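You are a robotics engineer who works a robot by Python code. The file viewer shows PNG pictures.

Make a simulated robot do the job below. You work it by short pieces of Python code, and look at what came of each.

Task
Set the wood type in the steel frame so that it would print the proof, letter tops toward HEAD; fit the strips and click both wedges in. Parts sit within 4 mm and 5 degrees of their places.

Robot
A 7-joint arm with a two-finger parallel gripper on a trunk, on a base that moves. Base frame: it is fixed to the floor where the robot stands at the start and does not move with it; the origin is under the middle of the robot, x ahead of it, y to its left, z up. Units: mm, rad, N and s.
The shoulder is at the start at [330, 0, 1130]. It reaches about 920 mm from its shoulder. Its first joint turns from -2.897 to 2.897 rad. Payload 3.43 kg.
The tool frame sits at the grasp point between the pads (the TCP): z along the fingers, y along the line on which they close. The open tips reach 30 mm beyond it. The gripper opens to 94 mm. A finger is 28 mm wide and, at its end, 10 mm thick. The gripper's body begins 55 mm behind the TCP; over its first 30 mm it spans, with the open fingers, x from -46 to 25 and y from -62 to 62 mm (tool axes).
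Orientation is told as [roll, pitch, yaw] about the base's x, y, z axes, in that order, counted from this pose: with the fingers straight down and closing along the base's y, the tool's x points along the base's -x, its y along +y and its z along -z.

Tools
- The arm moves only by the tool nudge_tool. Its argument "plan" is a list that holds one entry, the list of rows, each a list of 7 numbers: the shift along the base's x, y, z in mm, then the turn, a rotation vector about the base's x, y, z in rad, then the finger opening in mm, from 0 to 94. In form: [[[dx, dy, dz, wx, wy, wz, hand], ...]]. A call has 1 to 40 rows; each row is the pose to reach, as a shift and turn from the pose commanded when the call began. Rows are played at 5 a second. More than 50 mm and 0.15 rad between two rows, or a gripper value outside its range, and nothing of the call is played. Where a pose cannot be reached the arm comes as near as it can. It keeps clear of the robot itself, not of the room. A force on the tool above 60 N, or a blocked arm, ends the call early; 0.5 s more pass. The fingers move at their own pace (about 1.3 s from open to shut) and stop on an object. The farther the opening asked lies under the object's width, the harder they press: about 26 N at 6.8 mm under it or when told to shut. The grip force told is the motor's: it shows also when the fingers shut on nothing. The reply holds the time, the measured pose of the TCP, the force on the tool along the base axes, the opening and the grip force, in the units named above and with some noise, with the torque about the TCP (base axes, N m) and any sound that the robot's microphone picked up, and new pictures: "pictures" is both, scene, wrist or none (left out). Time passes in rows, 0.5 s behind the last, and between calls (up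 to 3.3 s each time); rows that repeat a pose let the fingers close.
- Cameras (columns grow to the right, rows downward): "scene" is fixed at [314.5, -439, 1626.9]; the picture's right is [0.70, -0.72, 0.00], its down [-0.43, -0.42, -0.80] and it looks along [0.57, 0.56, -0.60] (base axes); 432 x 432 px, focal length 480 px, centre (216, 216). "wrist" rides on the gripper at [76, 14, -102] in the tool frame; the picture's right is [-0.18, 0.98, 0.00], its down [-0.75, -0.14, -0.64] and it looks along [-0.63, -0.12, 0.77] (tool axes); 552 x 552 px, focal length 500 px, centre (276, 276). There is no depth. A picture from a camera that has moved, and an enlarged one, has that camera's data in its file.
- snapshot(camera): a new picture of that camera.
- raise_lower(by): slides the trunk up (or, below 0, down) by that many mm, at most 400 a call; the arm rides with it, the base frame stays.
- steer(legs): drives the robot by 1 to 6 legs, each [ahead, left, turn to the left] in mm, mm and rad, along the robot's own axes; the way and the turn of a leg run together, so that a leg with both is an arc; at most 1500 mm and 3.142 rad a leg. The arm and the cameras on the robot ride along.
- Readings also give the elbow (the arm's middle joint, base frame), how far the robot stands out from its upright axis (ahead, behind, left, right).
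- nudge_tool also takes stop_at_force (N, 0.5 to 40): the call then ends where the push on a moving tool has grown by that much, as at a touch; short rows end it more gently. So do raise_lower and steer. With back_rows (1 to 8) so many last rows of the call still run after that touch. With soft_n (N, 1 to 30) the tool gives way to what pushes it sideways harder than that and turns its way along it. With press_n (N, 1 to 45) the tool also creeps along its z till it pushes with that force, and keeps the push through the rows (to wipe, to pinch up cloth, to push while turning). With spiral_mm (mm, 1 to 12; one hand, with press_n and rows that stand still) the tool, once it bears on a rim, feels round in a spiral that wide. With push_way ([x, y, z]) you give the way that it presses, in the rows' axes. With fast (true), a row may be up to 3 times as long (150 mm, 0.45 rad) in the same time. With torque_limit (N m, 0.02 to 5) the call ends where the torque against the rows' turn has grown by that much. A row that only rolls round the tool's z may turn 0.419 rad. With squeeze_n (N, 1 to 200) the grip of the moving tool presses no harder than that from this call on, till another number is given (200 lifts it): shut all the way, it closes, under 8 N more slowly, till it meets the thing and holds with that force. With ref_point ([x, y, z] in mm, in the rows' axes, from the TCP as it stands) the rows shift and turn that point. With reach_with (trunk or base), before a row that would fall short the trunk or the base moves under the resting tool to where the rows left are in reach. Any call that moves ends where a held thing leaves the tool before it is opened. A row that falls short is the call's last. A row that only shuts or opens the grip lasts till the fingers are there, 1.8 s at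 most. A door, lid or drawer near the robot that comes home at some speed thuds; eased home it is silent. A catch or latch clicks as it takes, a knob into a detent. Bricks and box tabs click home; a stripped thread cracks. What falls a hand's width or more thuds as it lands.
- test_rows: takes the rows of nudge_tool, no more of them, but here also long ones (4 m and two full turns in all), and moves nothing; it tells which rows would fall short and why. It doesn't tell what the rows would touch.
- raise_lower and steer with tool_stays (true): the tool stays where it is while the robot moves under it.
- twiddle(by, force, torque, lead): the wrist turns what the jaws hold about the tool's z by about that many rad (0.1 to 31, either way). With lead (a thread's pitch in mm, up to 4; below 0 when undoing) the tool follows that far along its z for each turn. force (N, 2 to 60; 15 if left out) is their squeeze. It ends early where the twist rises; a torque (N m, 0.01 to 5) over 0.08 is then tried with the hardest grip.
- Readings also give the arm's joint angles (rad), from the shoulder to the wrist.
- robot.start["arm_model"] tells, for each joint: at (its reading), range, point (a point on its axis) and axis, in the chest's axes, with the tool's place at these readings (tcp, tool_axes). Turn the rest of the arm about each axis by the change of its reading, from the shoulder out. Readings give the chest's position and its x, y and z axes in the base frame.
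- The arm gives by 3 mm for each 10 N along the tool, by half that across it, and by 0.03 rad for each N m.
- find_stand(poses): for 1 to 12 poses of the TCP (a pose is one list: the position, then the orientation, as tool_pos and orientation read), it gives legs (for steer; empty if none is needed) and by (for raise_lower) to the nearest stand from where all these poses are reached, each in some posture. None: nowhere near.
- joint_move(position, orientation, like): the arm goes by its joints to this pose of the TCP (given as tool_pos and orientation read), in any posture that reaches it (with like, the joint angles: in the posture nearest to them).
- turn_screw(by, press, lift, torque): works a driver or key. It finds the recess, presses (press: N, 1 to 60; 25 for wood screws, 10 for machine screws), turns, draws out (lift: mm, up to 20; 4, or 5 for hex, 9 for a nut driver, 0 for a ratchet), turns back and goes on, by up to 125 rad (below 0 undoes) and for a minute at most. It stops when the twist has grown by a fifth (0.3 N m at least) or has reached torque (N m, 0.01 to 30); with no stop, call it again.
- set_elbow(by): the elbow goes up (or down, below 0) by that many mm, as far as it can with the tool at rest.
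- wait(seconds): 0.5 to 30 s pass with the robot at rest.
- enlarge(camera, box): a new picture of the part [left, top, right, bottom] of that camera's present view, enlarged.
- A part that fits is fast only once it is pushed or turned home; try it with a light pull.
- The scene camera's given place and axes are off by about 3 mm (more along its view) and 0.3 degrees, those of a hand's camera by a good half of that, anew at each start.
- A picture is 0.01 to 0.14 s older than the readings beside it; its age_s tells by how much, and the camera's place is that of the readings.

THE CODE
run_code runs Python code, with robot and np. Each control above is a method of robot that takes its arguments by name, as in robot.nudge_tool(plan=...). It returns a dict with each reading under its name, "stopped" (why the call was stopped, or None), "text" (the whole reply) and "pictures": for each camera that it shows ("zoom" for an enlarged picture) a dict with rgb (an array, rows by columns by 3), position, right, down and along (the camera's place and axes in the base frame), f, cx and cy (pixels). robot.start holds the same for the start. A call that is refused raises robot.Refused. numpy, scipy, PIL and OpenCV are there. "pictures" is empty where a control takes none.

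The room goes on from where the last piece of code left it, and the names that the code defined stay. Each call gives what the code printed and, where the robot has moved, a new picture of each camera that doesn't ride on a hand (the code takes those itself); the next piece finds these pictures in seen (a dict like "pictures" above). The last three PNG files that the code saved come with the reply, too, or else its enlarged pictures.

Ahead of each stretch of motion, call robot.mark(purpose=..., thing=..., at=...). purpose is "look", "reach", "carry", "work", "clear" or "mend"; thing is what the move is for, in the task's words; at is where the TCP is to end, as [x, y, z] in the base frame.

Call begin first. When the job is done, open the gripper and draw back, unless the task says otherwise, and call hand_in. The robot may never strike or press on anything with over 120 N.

Request:
begin()

```text
The code runs in /workdir/runs/start0.
clock: 0.0
tool_pos: [336.0, 561.9, 1092.3]
orientation: [0.0, 0.0, 0.0]
wrist_force: [-0.6, 0.3, 0.8]
wrist_torque: [0.01, 0.0, -0.02]
opening: 94.2
finger_force: 0.0
joint angles: [-2.166, 1.613, 1.114, 1.194, -1.433, -2.011, 0.995]
elbow: [148.3, 322.6, 1161.6]
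trunk travel left (down, up): [-325.0, 285.0]
robot x, y, heading: [1.3, 1.3, 0.004]
stands out: [555.0, 450.0, 652.0, 290.0]
chest position: [330.3, 1.3, 1129.7]
chest axes: [[1.0, 0.0, -0.0001], [0.0, 1.0, -0.0002], [0.0001, 0.0002, 1.0]]
at 0 s; pictures: scene
```

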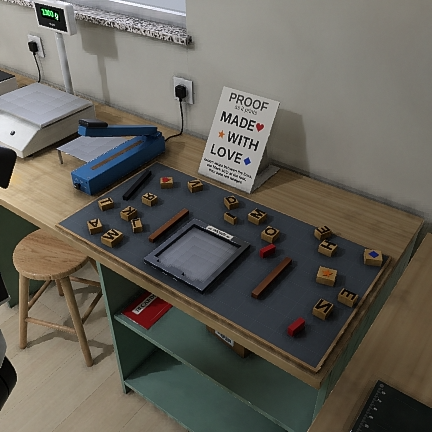

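```python
import json
from PIL import Image
print({k:v for k,v in robot.start.items() if k not in ('pictures',)})
p=robot.start['pictures']['scene']
print({k:v for k,v in p.items() if k!='rgb'})
a=robot.enlarge(camera='scene',box=[190,80,300,200])
b=robot.enlarge(camera='scene',box=[135,195,275,315])
c=robot.snapshot(camera='wrist')
Image.fromarray(a['pictures']['zoom']['rgb']).save('a.png')
Image.fromarray(b['pictures']['zoom']['rgb']).save('b.png')
Image.fromarray(c['pictures']['wrist']['rgb']).save('c.png')
print({k:v for k,v in a['pictures']['zoom'].items() if k!='rgb'}, a['pictures']['zoom']['rgb'].shape)
print({k:v for k,v in c['pictures']['wrist'].items() if k!='rgb'})
```

```text
{'stopped': None, 'text': 'clock: 0.0\ntool_pos: [336.0, 561.9, 1092.3]\norientation: [0.0, 0.0, 0.0]\nwrist_force: [-0.6, 0.3, 0.8]\nwrist_torque: [0.01, 0.0, -0.02]\nopening: 94.2\nfinger_force: 0.0\njoint angles: [-2.166, 1.613, 1.114, 1.194, -1.433, -2.011, 0.995]\nelbow: [148.3, 322.6, 1161.6]\ntrunk travel left (down, up): [-325.0, 285.0]\nrobot x, y, heading: [1.3, 1.3, 0.004]\nstands out: [555.0, 450.0, 652.0, 290.0]\nchest position: [330.3, 1.3, 1129.7]\nchest axes: [[1.0, 0.0, -0.0001], [0.0, 1.0, -0.0002], [0.0001, 0.0002, 1.0]]', 'clock': 0.0, 'tool_pos': [336.0, 561.9, 1092.3], 'orientation': [0.0, 0.0, 0.0], 'wrist_force': [-0.6, 0.3, 0.8], 'wrist_torque': [0.01, 0.0, -0.02], 'opening': 94.2, 'finger_force': 0.0, 'joint angles': [-2.166, 1.613, 1.114, 1.194, -1.433, -2.011, 0.995], 'elbow': [148.3, 322.6, 1161.6], 'trunk travel left (down, up)': [-325.0, 285.0], 'robot x, y, heading': [1.3, 1.3, 0.004], 'stands out': [555.0, 450.0, 652.0, 290.0], 'chest position': [330.3, 1.3, 1129.7], 'chest axes': [[1.0, 0.0, -0.0001], [0.0, 1.0, -0.0002], [0.0001, 0.0002, 1.0]], 'arm_model':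 {'at': [-2.16595, 1.61251, 1.11352, 1.19293, -1.43326, -2.0101, 0.99414], 'range': [[-2.86234, 2.86234], [-1.15192, 2.16421], [-2.56563, 2.56563], [0.03491, 2.56563], [-2.86234, 2.86234], [-2.00713, 2.00713], [-3.00197, 3.00197]], 'point': [[-0.1, -0.2, 100.2], [-0.1, -0.2, 0.2], [-62.4, 91.9, 4.9], [-179.6, 325.0, 32.3], [-157.6, 427.0, 72.4], [7.0, 561.5, 167.6], [7.0, 561.5, 97.6]], 'axis': [[0.0001, 0.0002, -1.0], [0.8281, 0.5606, 0.0001], [-0.5601, 0.8274, 0.0418], [0.3447, 0.2786, -0.8964], [0.4935, 0.7585, 0.4255], [0.8382, -0.5454, 0.0], [0.0002, 0.0003, -1.0]], 'slides': [False, False, False, False, False, False, False], 'tcp': [7.0, 561.5, -37.4], 'tool_axes': [[-1.0, 0.0001, -0.0002], [0.0001, 1.0, 0.0003], [0.0002, 0.0003, -1.0]]}}
{'position': array([ 314.5, -439. , 1626.9]), 'right': array([ 0.6983, -0.7158,  0.    ]), 'down': array([-0.4324, -0.4218, -0.7969]), 'along': array([ 0.5705,  0.5565, -0.6041]), 'f': 479.7, 'cx': 216.0, 'cy': 216.0, 'age_s': 0.097}
{'position': array([ 314.5, -439. , 1626.9]), 'right': array([ 0.6983, -0.7158,  0.    ]), 'down': array([-0.4324, -0.4218, -0.7969]), 'along': array([ 0.5705,  0.5565, -0.6041]), 'f': 1726.8, 'cx': 111.6, 'cy': 489.6, 'age_s': 0.097} (432, 432, 3)
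{'position': array([ 261.5,  575.3, 1193.2]), 'right': array([1.829e-01, 9.831e-01, 6.000e-04]), 'down': array([ 0.7536, -0.1406,  0.6421]), 'along': array([ 0.6314, -0.117 , -0.7666]), 'f': 499.9, 'cx': 276.0, 'cy': 276.0, 'age_s': 0.022}
at 0 s; pictures: a.png, b.png, c.png
```

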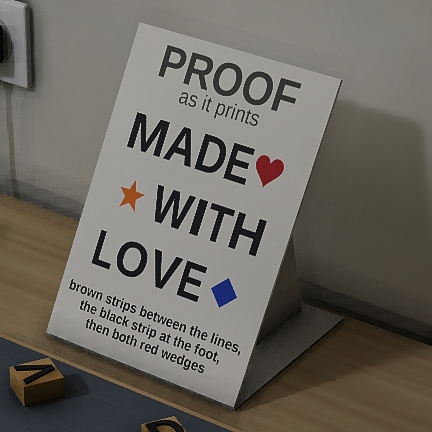

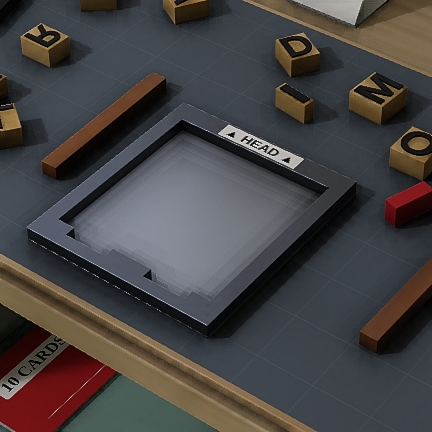

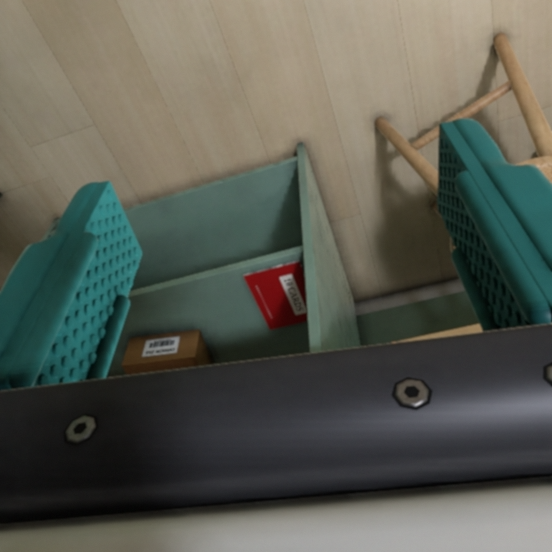

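```python
def zoom(box,name,cam='scene',up=2):
    r=robot.enlarge(camera=cam,box=box)
    z=r['pictures']['zoom']
    im=Image.fromarray(z['rgb'])
    im=im.resize((im.width*up,im.height*up),Image.LANCZOS)
    im.save(name)
    return z
Z={}
Z['a']=zoom([75,160,175,260],'a.png')
Z['b']=zoom([195,175,295,275],'b.png')
Z['c']=zoom([275,215,395,345],'c.png')
```

```text
at 0 s; pictures: a.png, b.png, c.png
```

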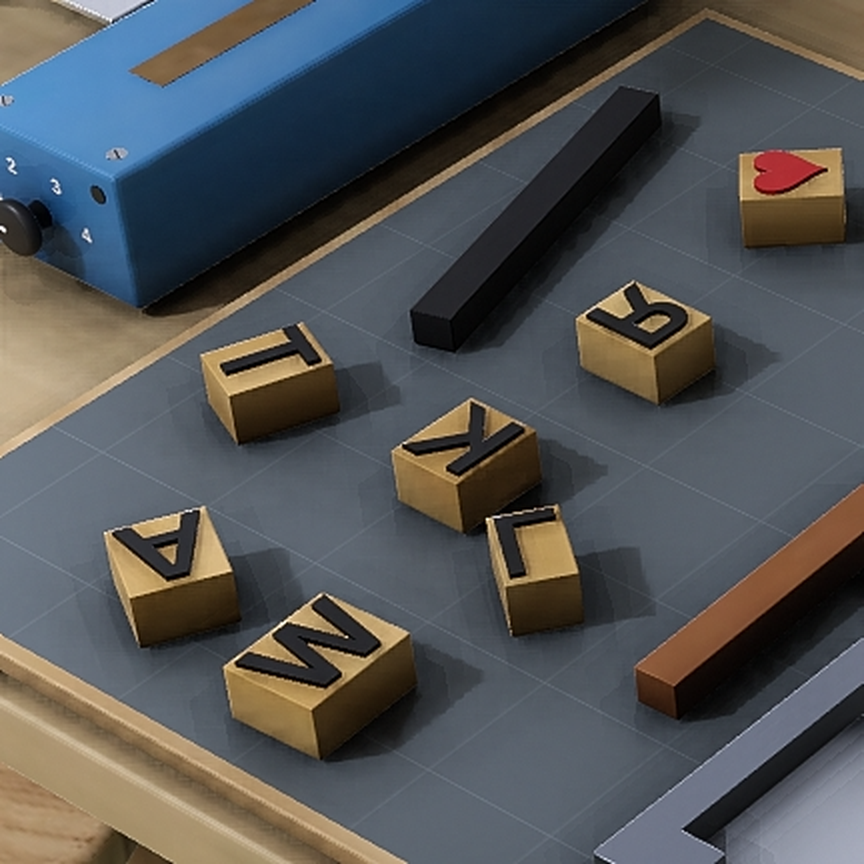

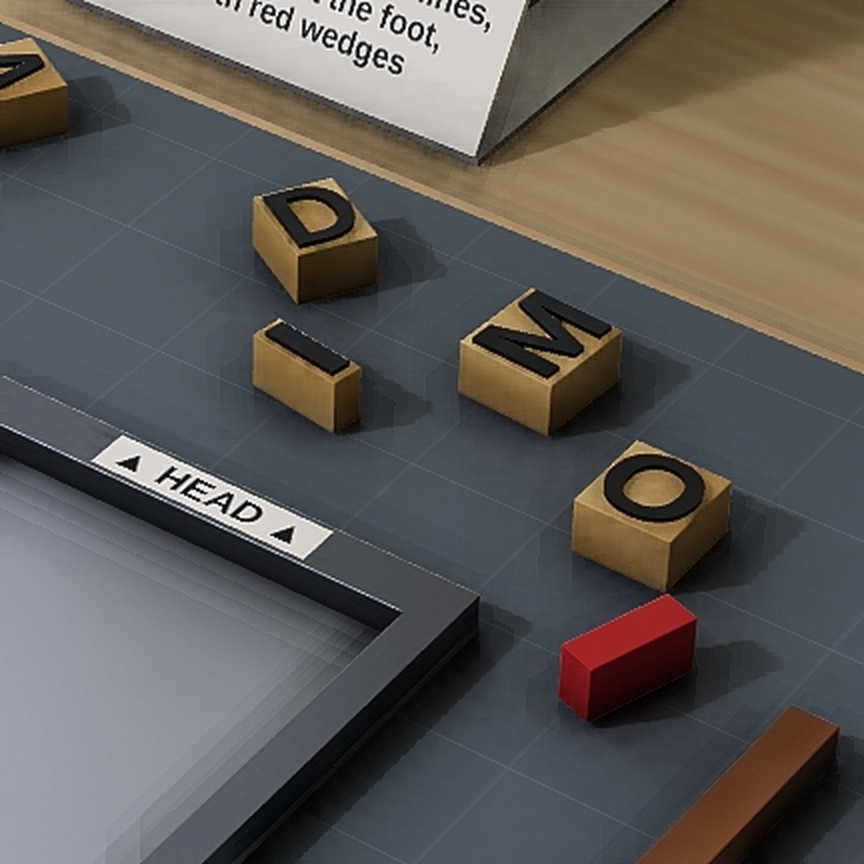

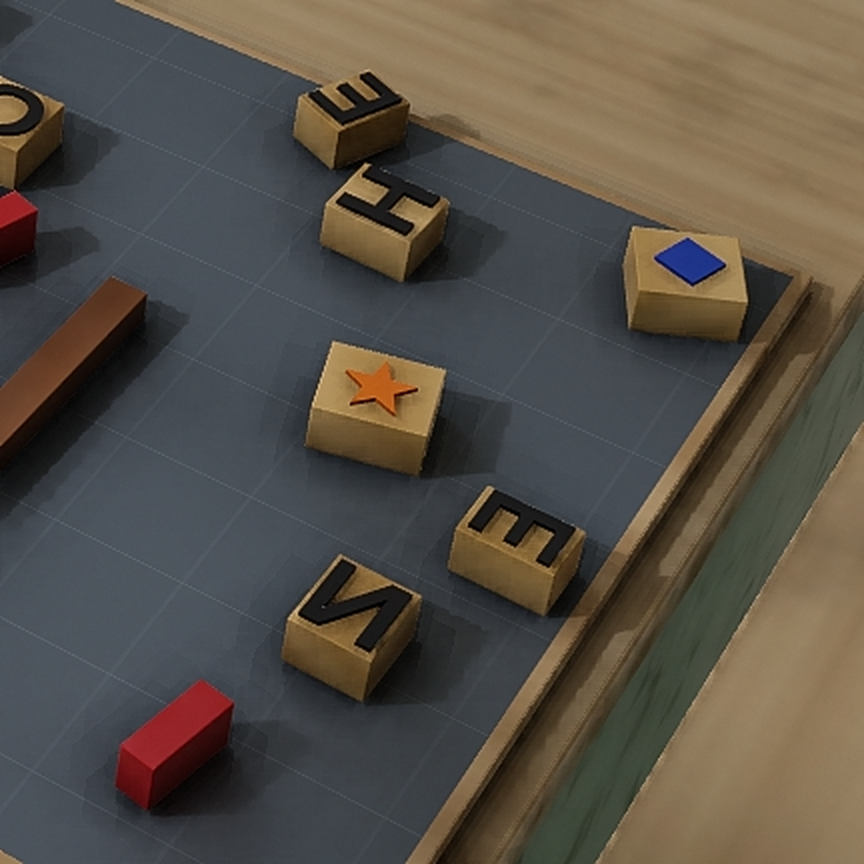

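```python
import cv2
def mosaic(x0=48,y0=144,nx=5,ny=4,cam='scene',n=1):
    S=6
    img=np.zeros((ny*432,nx*432,3),np.float32)
    for j in range(ny):
        for i in range(nx):
            for k in range(n):
                z=robot.enlarge(camera=cam,box=[x0+72*i,y0+72*j,x0+72*(i+1),y0+72*(j+1)])['pictures']['zoom']
                img[j*432:(j+1)*432,i*432:(i+1)*432]+=z['rgb']/n
                if i==0 and j==0: c={k_:v for k_,v in z.items() if k_!='rgb'}
    c['rgb']=img.round().astype(np.uint8)
    return c
M0=mosaic()
print({k:v for k,v in M0.items() if k!='rgb'})
Image.fromarray(M0['rgb']).save('m0.png')
def ray(c,u,v):
    d=np.array(c['along'])+np.array(c['right'])*(u-c['cx'])/c['f']+np.array(c['down'])*(v-c['cy'])/c['f']
    return d
def hit(c,u,v,z):
    d=ray(c,u,v); p=np.array(c['position'])
    return p+d*(z-p[2])/d[2]
def proj(c,P):
    P=np.asarray(P,float)-np.array(c['position'])
    w=P@np.array(c['along'])
    return np.stack([c['cx']+c['f']*(P@np.array(c['right']))/w,c['cy']+c['f']*(P@np.array(c['down']))/w],-1)
s=robot.start['pictures']['scene']
# floor corner of the green side panel
print(hit(s,125,394,0))
w=c['pictures']['wrist']
print(hit(w,299,144,0))
```

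```text
{'position': array([ 314.5, -439. , 1626.9]), 'right': array([ 0.6983, -0.7158,  0.    ]), 'down': array([-0.4324, -0.4218, -0.7969]), 'along': array([ 0.5705,  0.5565, -0.6041]), 'f': 2878.1, 'cx': 1008.0, 'cy': 432.0, 'age_s': 0.097}
[816.38719838 529.71275538   0.        ]
[823.38507575 531.14387266   0.        ]
at 0 s; pictures: none, as the robot has not moved
```

View /workdir/runs/start0/m0.png

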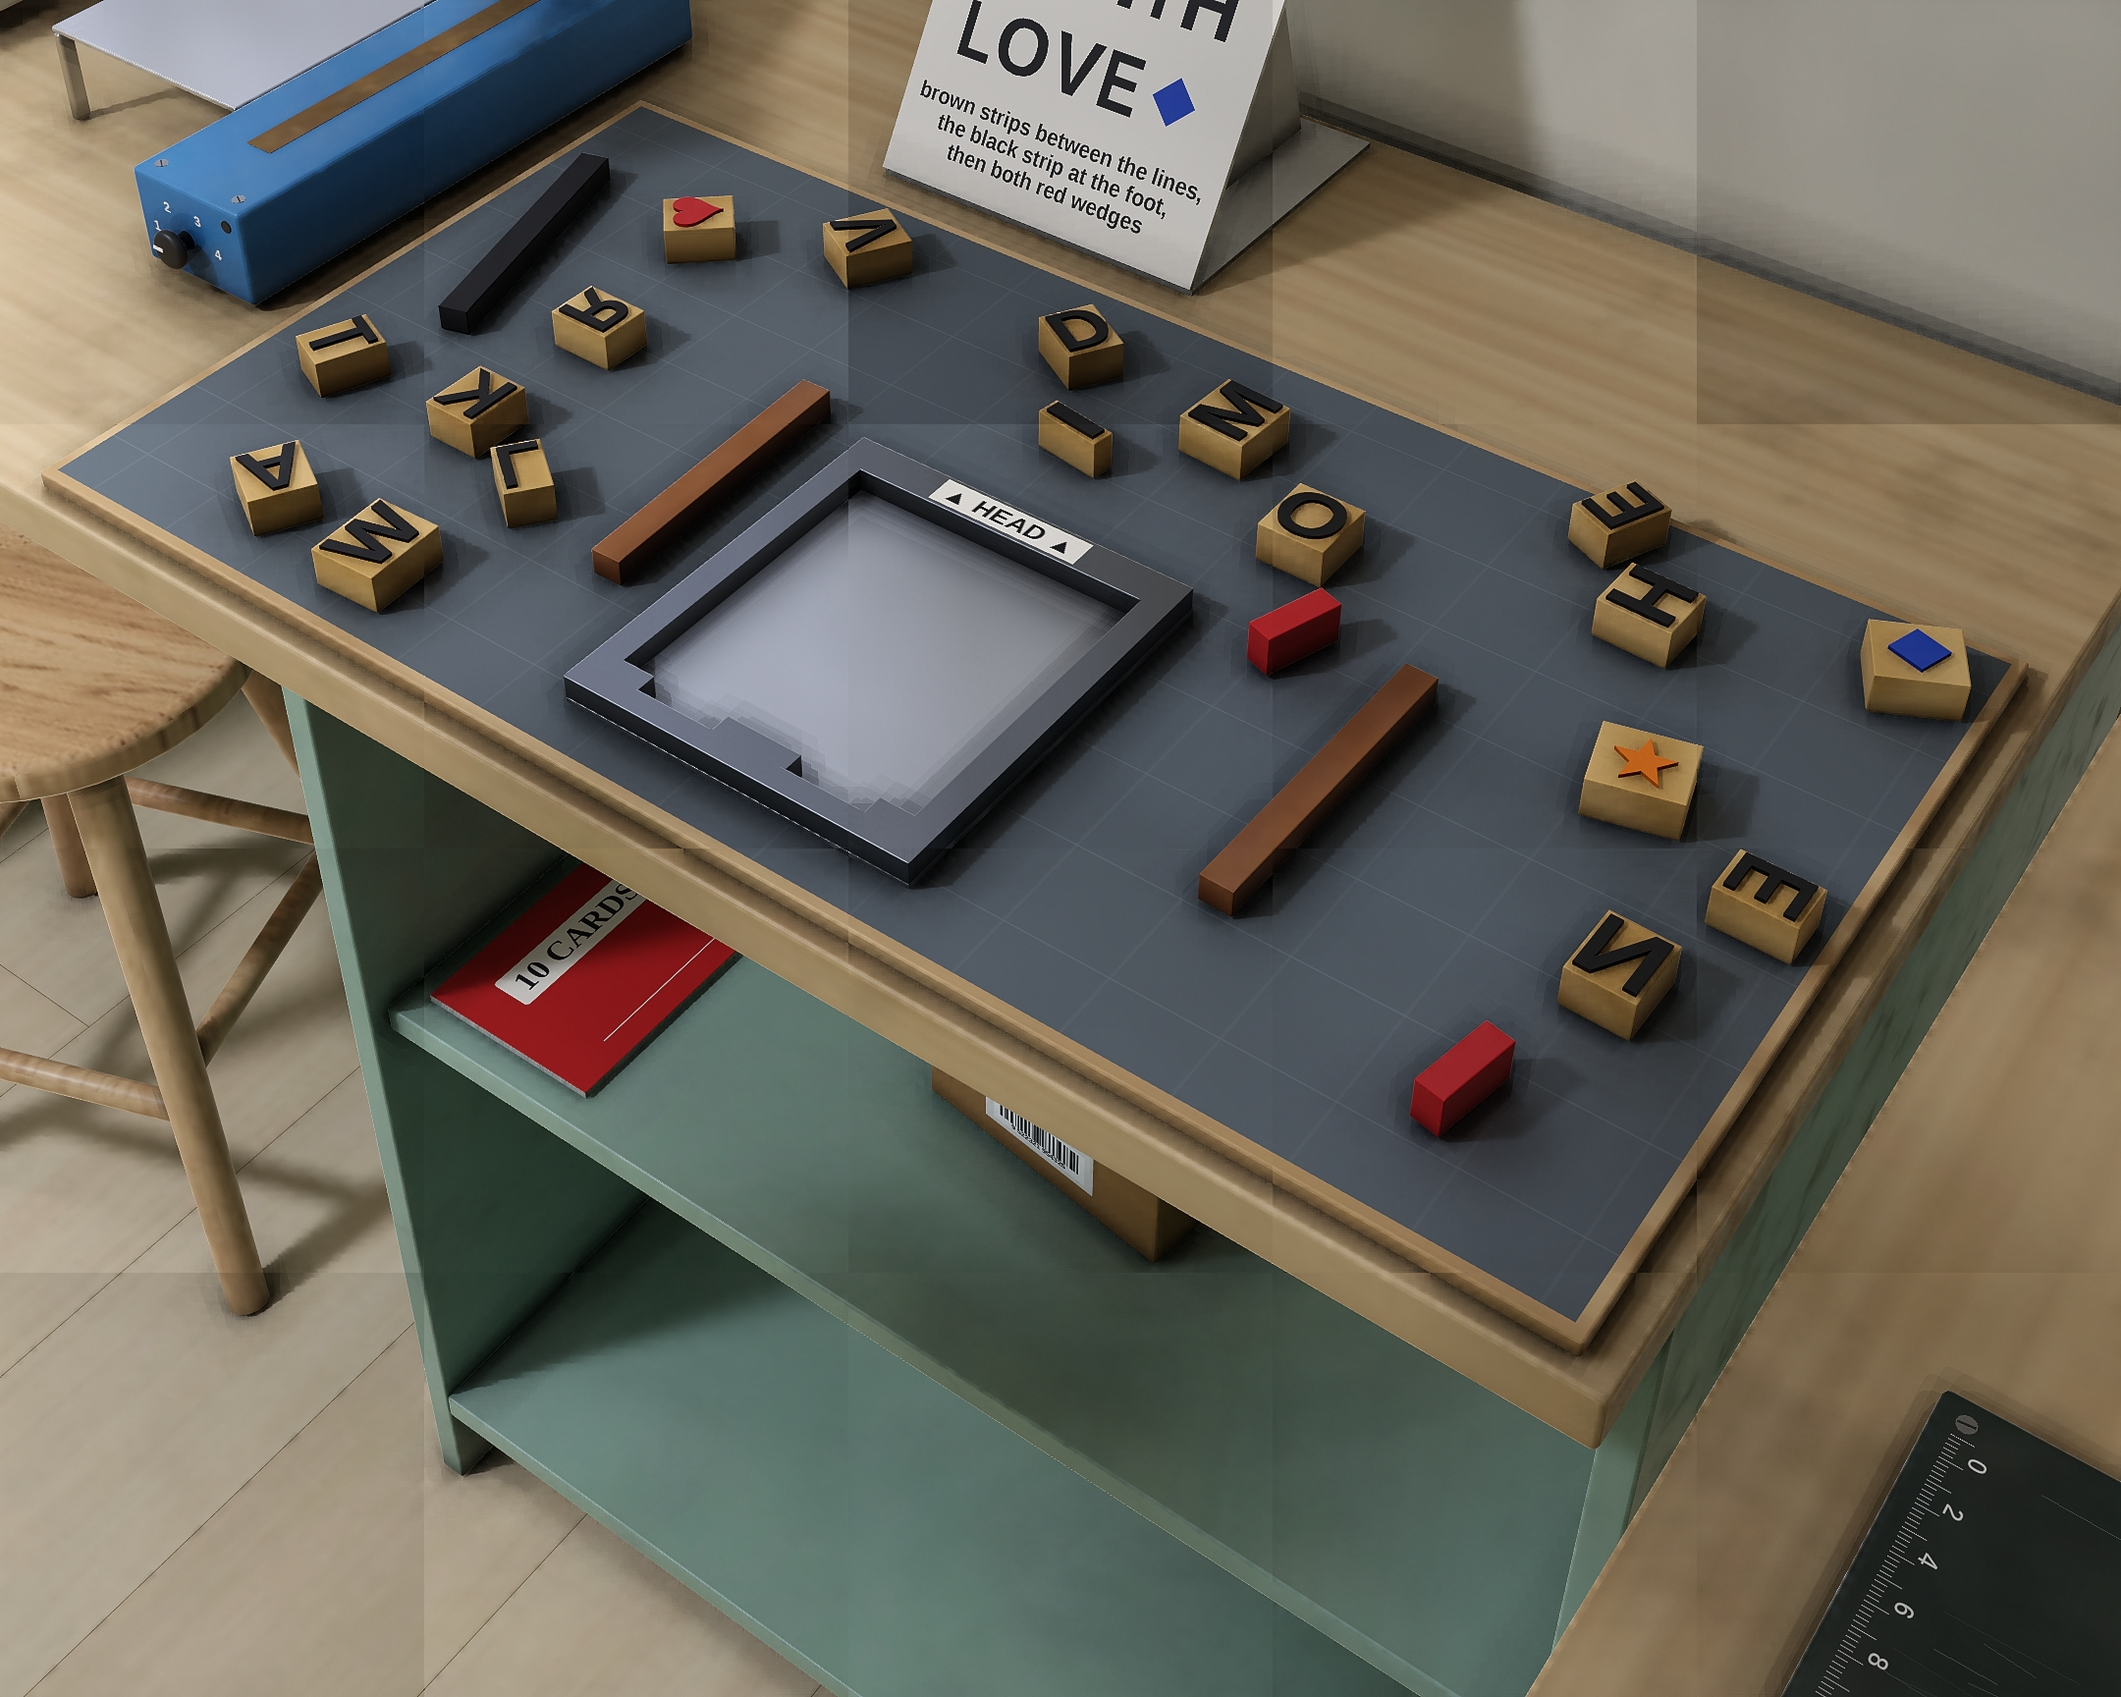

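```python
k=2160/2156
for z in (800,850,900,950):
    print(z,[hit(M0,u*k,v*k,z)[:2].round(0).tolist() for u,v in [(60,478),(654,110),(2045,678),(1602,1343),(1630,1425)]])
def topdown(c,z,xr,yr,s=2.0):
    # picture up = +x, picture right = -y
    xs=np.arange(xr[1],xr[0],-1/s); ys=np.arange(yr[1],yr[0],-1/s)
    Y,X=np.meshgrid(ys,xs)
    uv=proj(c,np.stack([X,Y,np.full_like(X,z)],-1)).astype(np.float32)
    return cv2.remap(c['rgb'],uv[...,0]-0.5,uv[...,1]-0.5,cv2.INTER_CUBIC)
T=topdown(M0,900,(700,1250),(-400,560),2)
Image.fromarray(T).save('t0.png')
```

```text
800 [[761.0, 613.0], [1171.0, 671.0], [1281.0, -118.0], [872.0, -174.0], [853.0, -199.0]]
850 [[734.0, 550.0], [1119.0, 604.0], [1222.0, -137.0], [839.0, -190.0], [820.0, -214.0]]
900 [[707.0, 486.0], [1067.0, 537.0], [1164.0, -156.0], [805.0, -206.0], [788.0, -228.0]]
950 [[680.0, 423.0], [1015.0, 470.0], [1105.0, -176.0], [771.0, -222.0], [755.0, -243.0]]
at 0 s; pictures: t0.png
```

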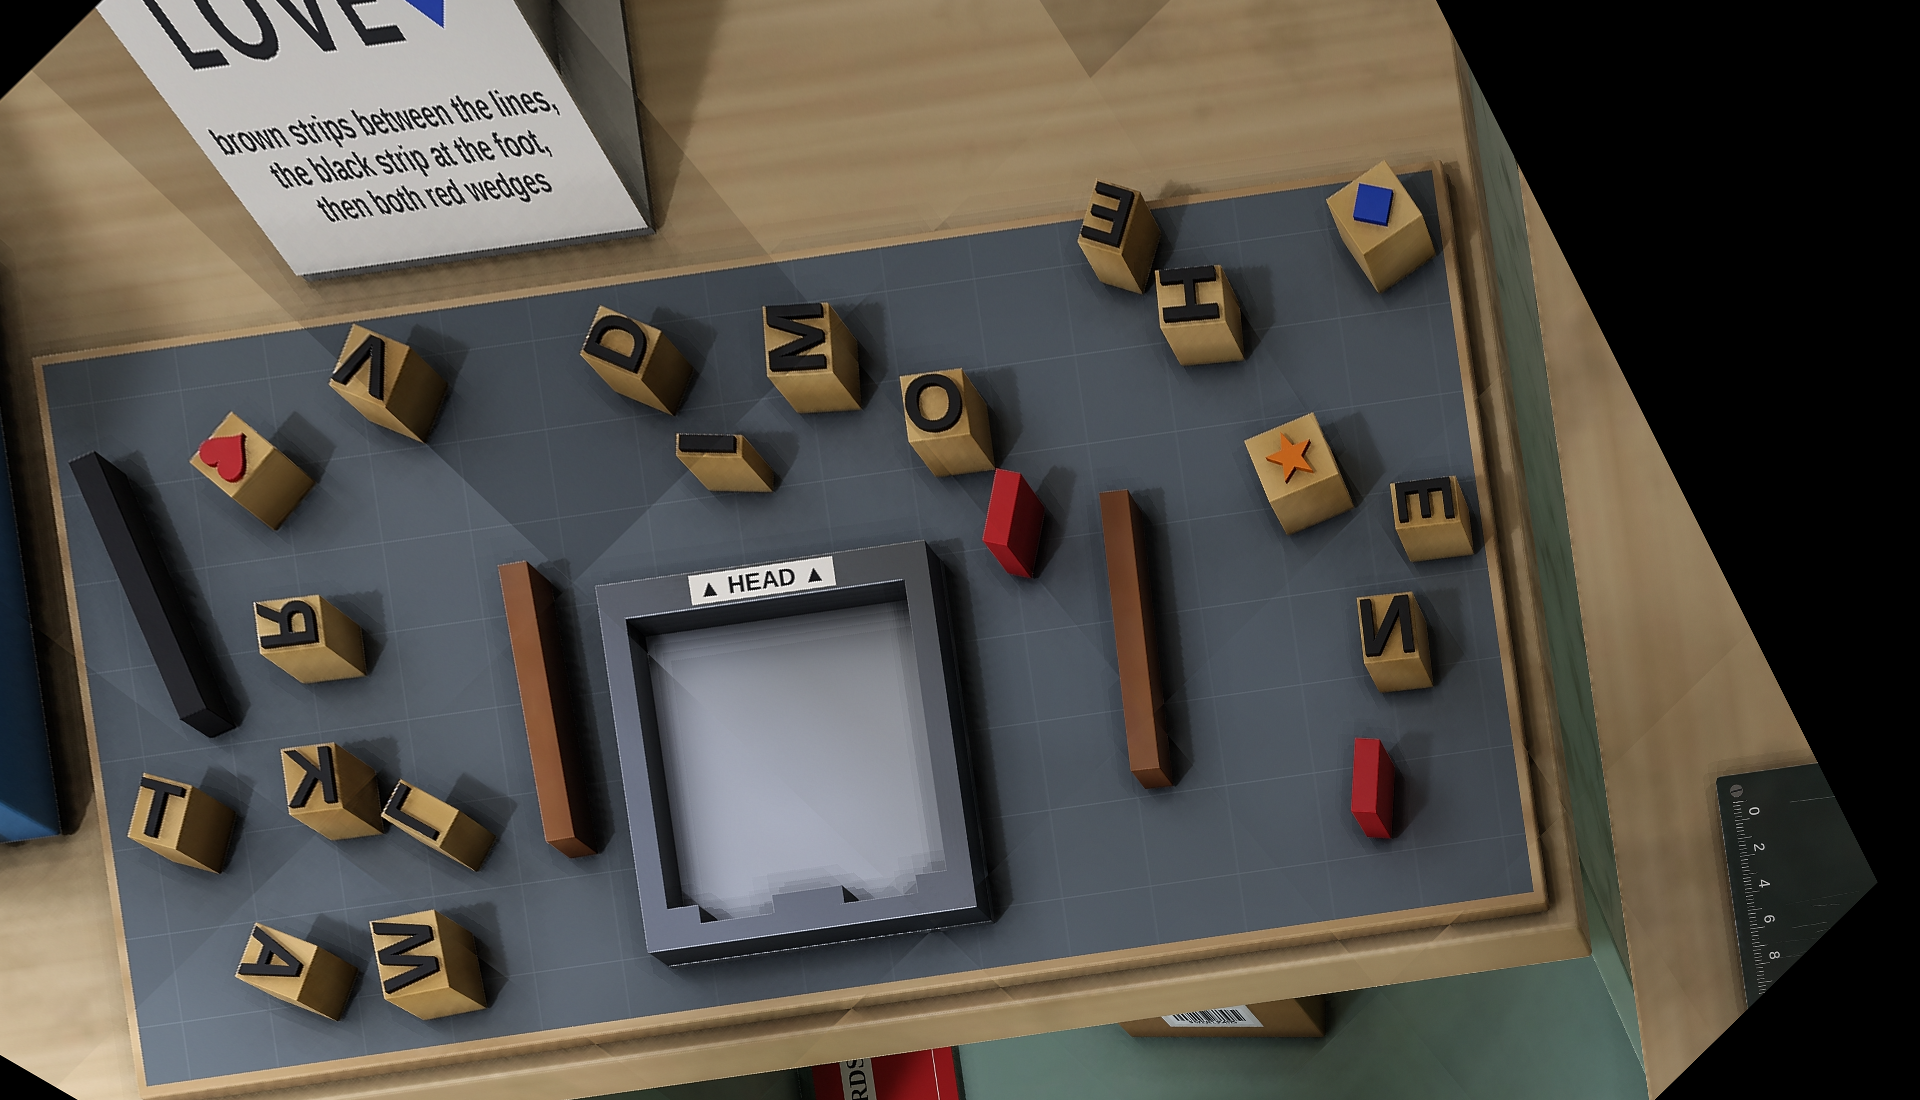

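View /workdir/runs/start0/t0.png

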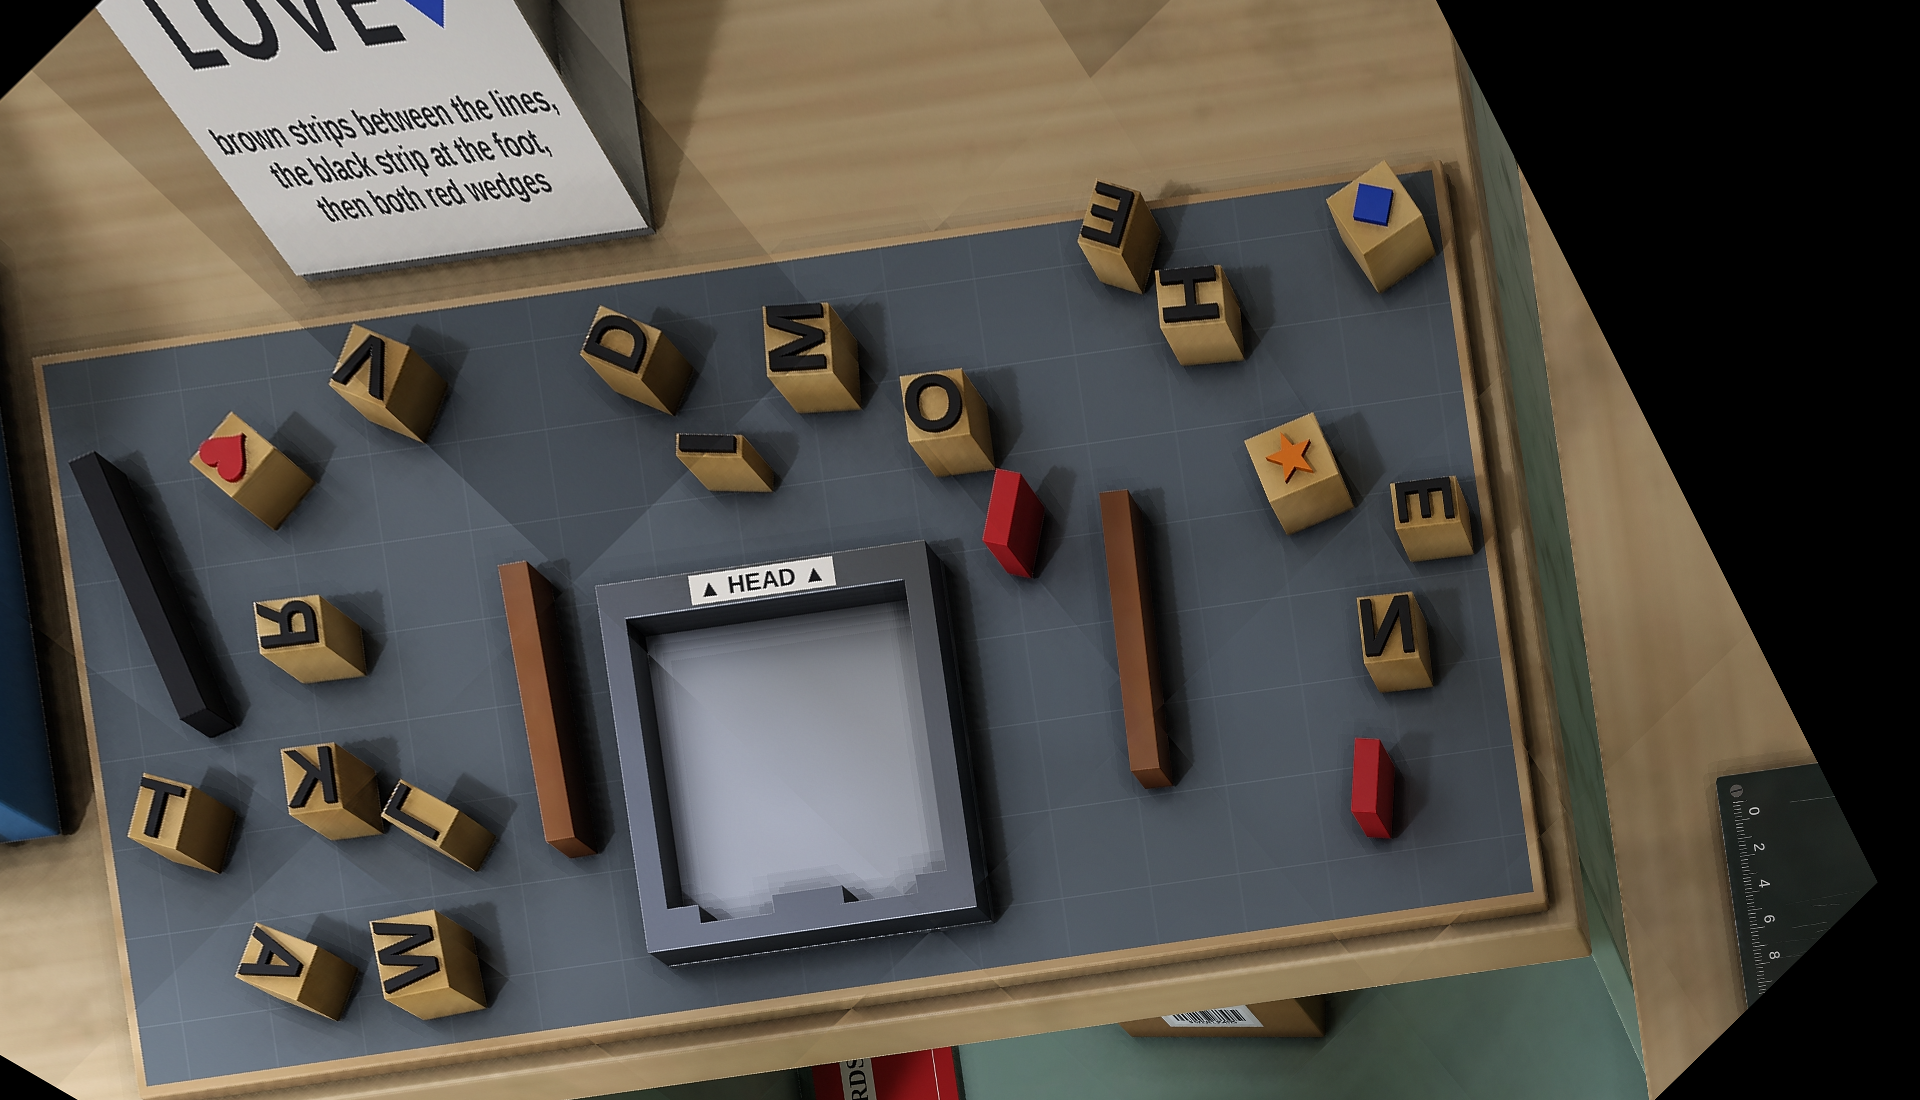

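```python
am=robot.start['arm_model']
P_=np.array(am['point']);A_=np.array(am['axis'])
print('sh-elbow',np.linalg.norm(P_[3]-P_[1]),'elbow-wrist',np.linalg.norm(P_[5]-P_[3]),'sh-wrist',np.linalg.norm(P_[5]-P_[1]))
from scipy.spatial.transform import Rotation as Rot
def fk(q):
    R=np.eye(3);t=np.zeros(3);pts=[]
    for i in range(7):
        a=A_[i]/np.linalg.norm(A_[i]);Ri=Rot.from_rotvec(a*(q[i]-am['at'][i])).as_matrix()
        pts.append(R@P_[i]+t)
        t=R@(P_[i]-Ri@P_[i])+t;R=R@Ri
    return R@np.array(am['tcp'])+t,R@np.array(am['tool_axes']).T,np.array(pts)
for q4 in (0.035,0.2,0.4,0.6,0.8,1.2,2.0,2.56):
    q=list(am['at']);q[3]=q4
    p,R,pts=fk(q);print(q4,np.linalg.norm(pts[5]-pts[1]).round(0))
print(fk([0]*7)[2].round(0))
T=topdown(M0,814,(800,1060),(80,360),5)
Image.fromarray(T).save('a.png')
z=robot.enlarge(camera='wrist',box=[0,160,240,400])['pictures']['zoom'];Image.fromarray(z['rgb']).save('b.png')
z=robot.enlarge(camera='scene',box=[0,130,100,430])['pictures']['zoom'];Image.fromarray(z['rgb']).save('c.png')
```

```text
sh-elbow 372.83468186315497 elbow-wrist 330.23915576442477 sh-wrist 586.1570267428345
0.035 703.0
0.2 700.0
0.4 690.0
0.6 674.0
0.8 651.0
1.2 585.0
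2.0 388.0
2.56 213.0
[[  -0.   -0.  100.]
 [  -0.   -0.    0.]
 [  -0.   -0. -111.]
 [  37.   -0. -371.]
 [  -0.   -0. -476.]
 [  -0.  -65. -700.]
 [  -0.  -65. -770.]]
at 0 s; pictures: a.png, b.png, c.png
```

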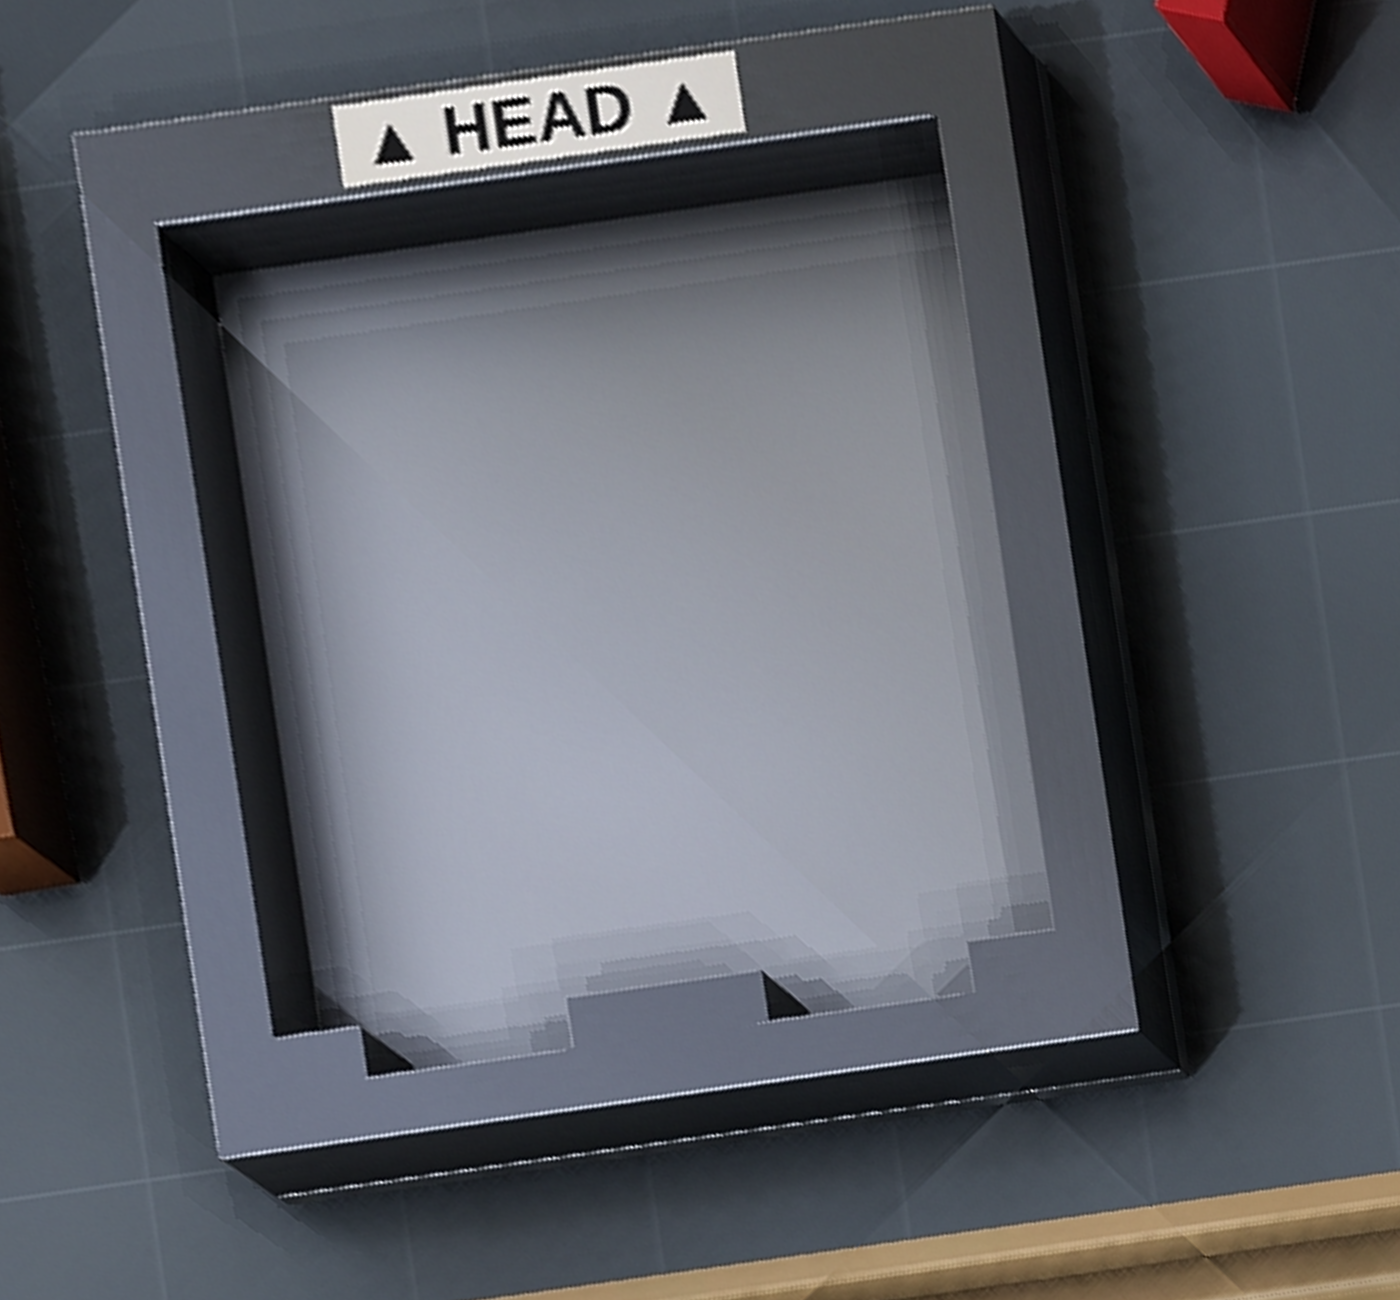

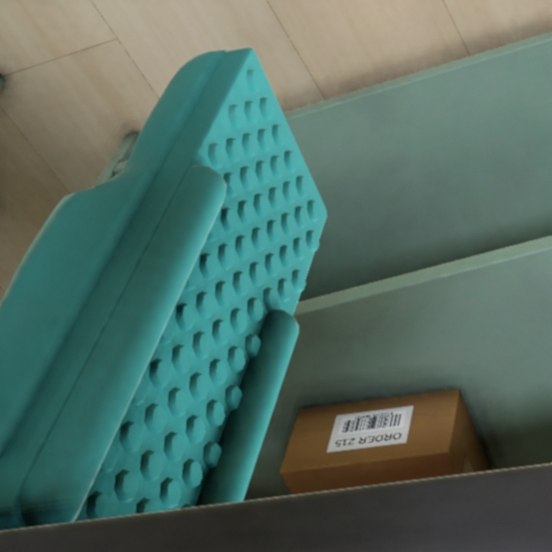

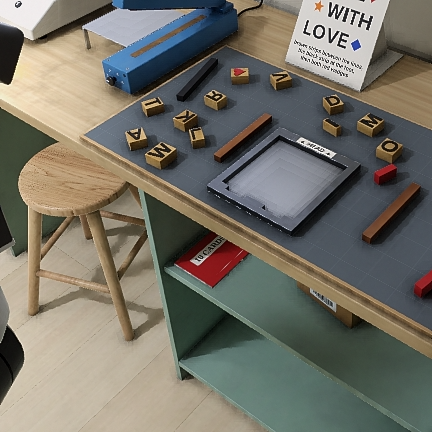

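```python
from scipy.optimize import least_squares
from scipy.ndimage import map_coordinates, gaussian_filter
ZM=813.0
C0=dict(T=[(301,342),(373,319),(393,346),(322,369)],K=[(433,411),(488,372),(535,396),(480,437)],L=[(499,453),(550,446),(565,496),(513,503)],
A=[(233,462),(303,447),(326,491),(256,508)],W=[(317,560),(387,506),(447,534),(380,589)],R=[(561,320),(601,290),(656,315),(617,346)],
heart=[(674,202),(745,199),(747,231),(675,236)],V=[(836,227),(905,212),(928,245),(859,260)],D=[(1056,320),(1109,309),(1142,349),(1087,361)],
I=[(1056,415),(1073,405),(1131,442),(1114,454)],M=[(1199,425),(1249,385),(1311,416),(1262,457)],O=[(1277,535),(1321,491),(1387,516),(1344,561)],
E1=[(1595,514),(1663,489),(1698,517),(1630,543)],H=[(1620,615),(1661,572),(1733,602),(1694,645)],diamond=[(1898,629),(1994,638),(2003,700),(1903,690)],
star=[(1630,733),(1730,759),(1716,819),(1612,792)],E2=[(1738,903),(1770,863),(1857,905),(1826,947)],N=[(1587,985),(1637,925),(1709,962),(1661,1024)],
w1=[(1269,633),(1343,597),(1363,615),(1289,651)],w2=[(1436,1100),(1512,1037),(1540,1056),(1464,1120)],
b1=[(602,559),(818,386),(843,396),(629,570)],b2=[(1218,893),(1431,675),(1461,689),(1252,908)],bk=[(446,312),(591,155),(618,160),(474,317)])
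def corners(b):
    x,y,a,la,lb,z0,h=b
    e1=np.array([np.cos(a),np.sin(a),0]);e2=np.array([-np.sin(a),np.cos(a),0])
    bot=[np.array([x,y,z0])+s1*la/2*e1+s2*lb/2*e2 for s1,s2 in ((1,1),(-1,1),(-1,-1),(1,-1))]
    return np.array(bot+[p+[0,0,h] for p in bot])
def vis_edges(c,b):
    K=corners(b);pos=np.array(c['position']);ctr=K.mean(0);E=set()
    for f in [(4,5,6,7),(0,1,5,4),(1,2,6,5),(2,3,7,6),(3,0,4,7)]:
        m=K[list(f)].mean(0)
        if (m-ctr)@(pos-m)>0:
            for i in range(4):E.add(tuple(sorted((f[i],f[(i+1)%4]))))
    return sorted(E)
def prep(c,sg=0.8):
    if '_g' not in c:
        c['_g']=np.stack([gaussian_filter(np.sqrt(c['rgb'][...,i].astype(np.float32)+4),sg) for i in range(3)])
    return c['_g']
def edge_pts(c,p0,p1,rng,n=12,lo=0.12,hi=0.88):
    g=prep(c);a=proj(c,p0);b=proj(c,p1);t=(b-a)/np.linalg.norm(b-a);nn=np.array([-t[1],t[0]]);out=[]
    ss=np.arange(-rng-1,rng+1.01,0.25)
    for f in np.linspace(lo,hi,n):
        m=proj(c,p0+(p1-p0)*f);prof=0
        if not(rng+3<m[0]<g.shape[2]-rng-3 and rng+3<m[1]<g.shape[1]-rng-3):continue
        for o in (-1,0,1):
            q=m+o*t+ss[:,None]*nn
            prof=prof+np.stack([map_coordinates(g[i],[q[:,1]-0.5,q[:,0]-0.5],order=1) for i in range(3)])/3
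        d=np.linalg.norm(prof[:,8:]-prof[:,:-8],axis=0);s2=ss[4:-4]
        i=np.argmax(d*np.exp(-(s2/rng)**2*0.7))
        out.append((m+s2[i]*nn,d[i]))
    return out
def linedist(c,p0,p1,q):
    a=proj(c,p0);b=proj(c,p1);t=(b-a)/np.linalg.norm(b-a)
    return (q-a)@np.array([-t[1],t[0]])
def fitbox(cs,b,free,rngs=(4,3,2),edges=None):
    b=np.array(b,float)
    for rng in rngs:
        obs=[]
        for c in cs:
            K=corners(b)
            for (i,j) in vis_edges(c,b):
                if edges is not None and (i,j) not in edges: continue
                e=edge_pts(c,K[i],K[j],rng)
                if e: obs.append((c,i,j,np.array([q for q,_ in e]),np.clip(np.array([w for _,w in e])/1.0,0,1)))
        def res(v):
            bb=b.copy();bb[free]=v;K=corners(bb)
            return np.concatenate([linedist(c,K[i],K[j],q)*w for c,i,j,q,w in obs])
        r=least_squares(res,b[free],loss='cauchy',f_scale=0.5,x_scale=np.array([1,1,0.03,1,1,1,1])[free]);b[free]=r.x
    return b,np.median(np.abs(r.fun))
def draw(c,bs,img=None,up=1,col=(0,255,0)):
    img=cv2.resize(c['rgb'],None,fx=up,fy=up,interpolation=cv2.INTER_CUBIC) if img is None else img
    for b in bs:
        K=proj(c,corners(b))*up-0.5
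        if np.abs(K).max()>1e4: continue
        for i,j in vis_edges(c,b): cv2.line(img,tuple((K[i]*16).astype(int)),tuple((K[j]*16).astype(int)),col,1,cv2.LINE_AA,4)
    return img
B={}
for n,cs in C0.items():
    h=14 if n in('b1','b2','bk') else 23.5
    Q=np.array([hit(M0,u*k,v*k,ZM+h) for u,v in cs])
    e1=(Q[1]-Q[0]+Q[2]-Q[3])/2;e2=(Q[3]-Q[0]+Q[2]-Q[1])/2
    a1=np.arctan2(e1[1],e1[0]);a2=np.arctan2(e2[1],e2[0])+np.pi/2
    a=np.angle(np.exp(1j*a1)*np.linalg.norm(e1)**2+np.exp(1j*a2)*np.linalg.norm(e2)**2)
    b=[*Q.mean(0)[:2],a,np.linalg.norm(e1),np.linalg.norm(e2),ZM,h]
    b,e=fitbox([M0],b,[0,1,2,3,4,6]);B[n]=b
    print(n,b[:2].round(1),np.degrees(b[2]).round(1),b[3:].round(1),round(e,2))
Image.fromarray(draw(M0,B.values())[100:1200,200:2050]).save('a.png')
```

```text
T [891.2 561. ] -14.8 [ 35.7  27.3 813.   23.2] 0.06
K [908.3 477.8] 8.0 [ 35.8  29.1 813.   23.8] 0.24
L [891.4 421.4] -28.3 [ 22.7  36.6 813.   21.7] 0.13
A [810.  498.6] -21.1 [ 31.7  36.1 813.   22.4] 0.21
W [813.4 425.5] 11.4 [ 43.1  35.5 813.   22.9] 0.2
R [992.3 489.6] 6.4 [ 27.4  36.  813.   24.1] 0.15
heart [1085.1  521.9] -39.8 [ 36.   30.7 813.   23.3] 0.23
V [1134.8  448.5] -22.4 [ 35.8  33.4 813.   21.9] 0.24
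D [1147.1  310.8] -23.5 [ 28.5  35.1 813.   22.2] 0.3
I [1092.   263.3] -1.1 [  9.7  36.3 813.   22.1] 0.25
M [1146.9  213.1] 2.2 [ 36.8  36.2 813.   24.7] 0.28
O [1112.5  139.9] 8.0 [ 36.5  33.6 813.   22.6] 0.23
E1 [1213.3   44.5] -15.4 [ 35.8  24.  813.   24.9] 0.37
H [1.1695e+03 6.0000e-01] 5.2 [ 29.3  33.6 813.   25.4] 0.3
diamond [1219.9  -99.3] -55.7 [ 38.6  36.4 813.   23. ] 0.17
star [1084.1  -54.1] -67.2 [ 40.8  36.3 813.   22.7] 0.13
E2 [1059.6 -127. ] 7.3 [ 25.2  35.6 813.   22.5] 0.24
N [ 991.7 -107.4] 6.2 [ 36.4  29.1 813.   22.4] 0.22
w1 [1055.8  102.6] -10.6 [ 40.   13.3 813.   24.1] 0.27
w2 [910.8 -94.6] -2.8 [ 39.9  13.2 813.   23.1] 0.17
b1 [958.9 366.2] 10.0 [154.7  15.7 813.   13.5] 0.06
b2 [997.7  39.5] 6.5 [153.9  15.7 813.   13.6] 0.05
bk [1022.3  585.2] 23.4 [153.9  15.3 813.   13.9] 0.19
at 0 s; pictures: a.png
```

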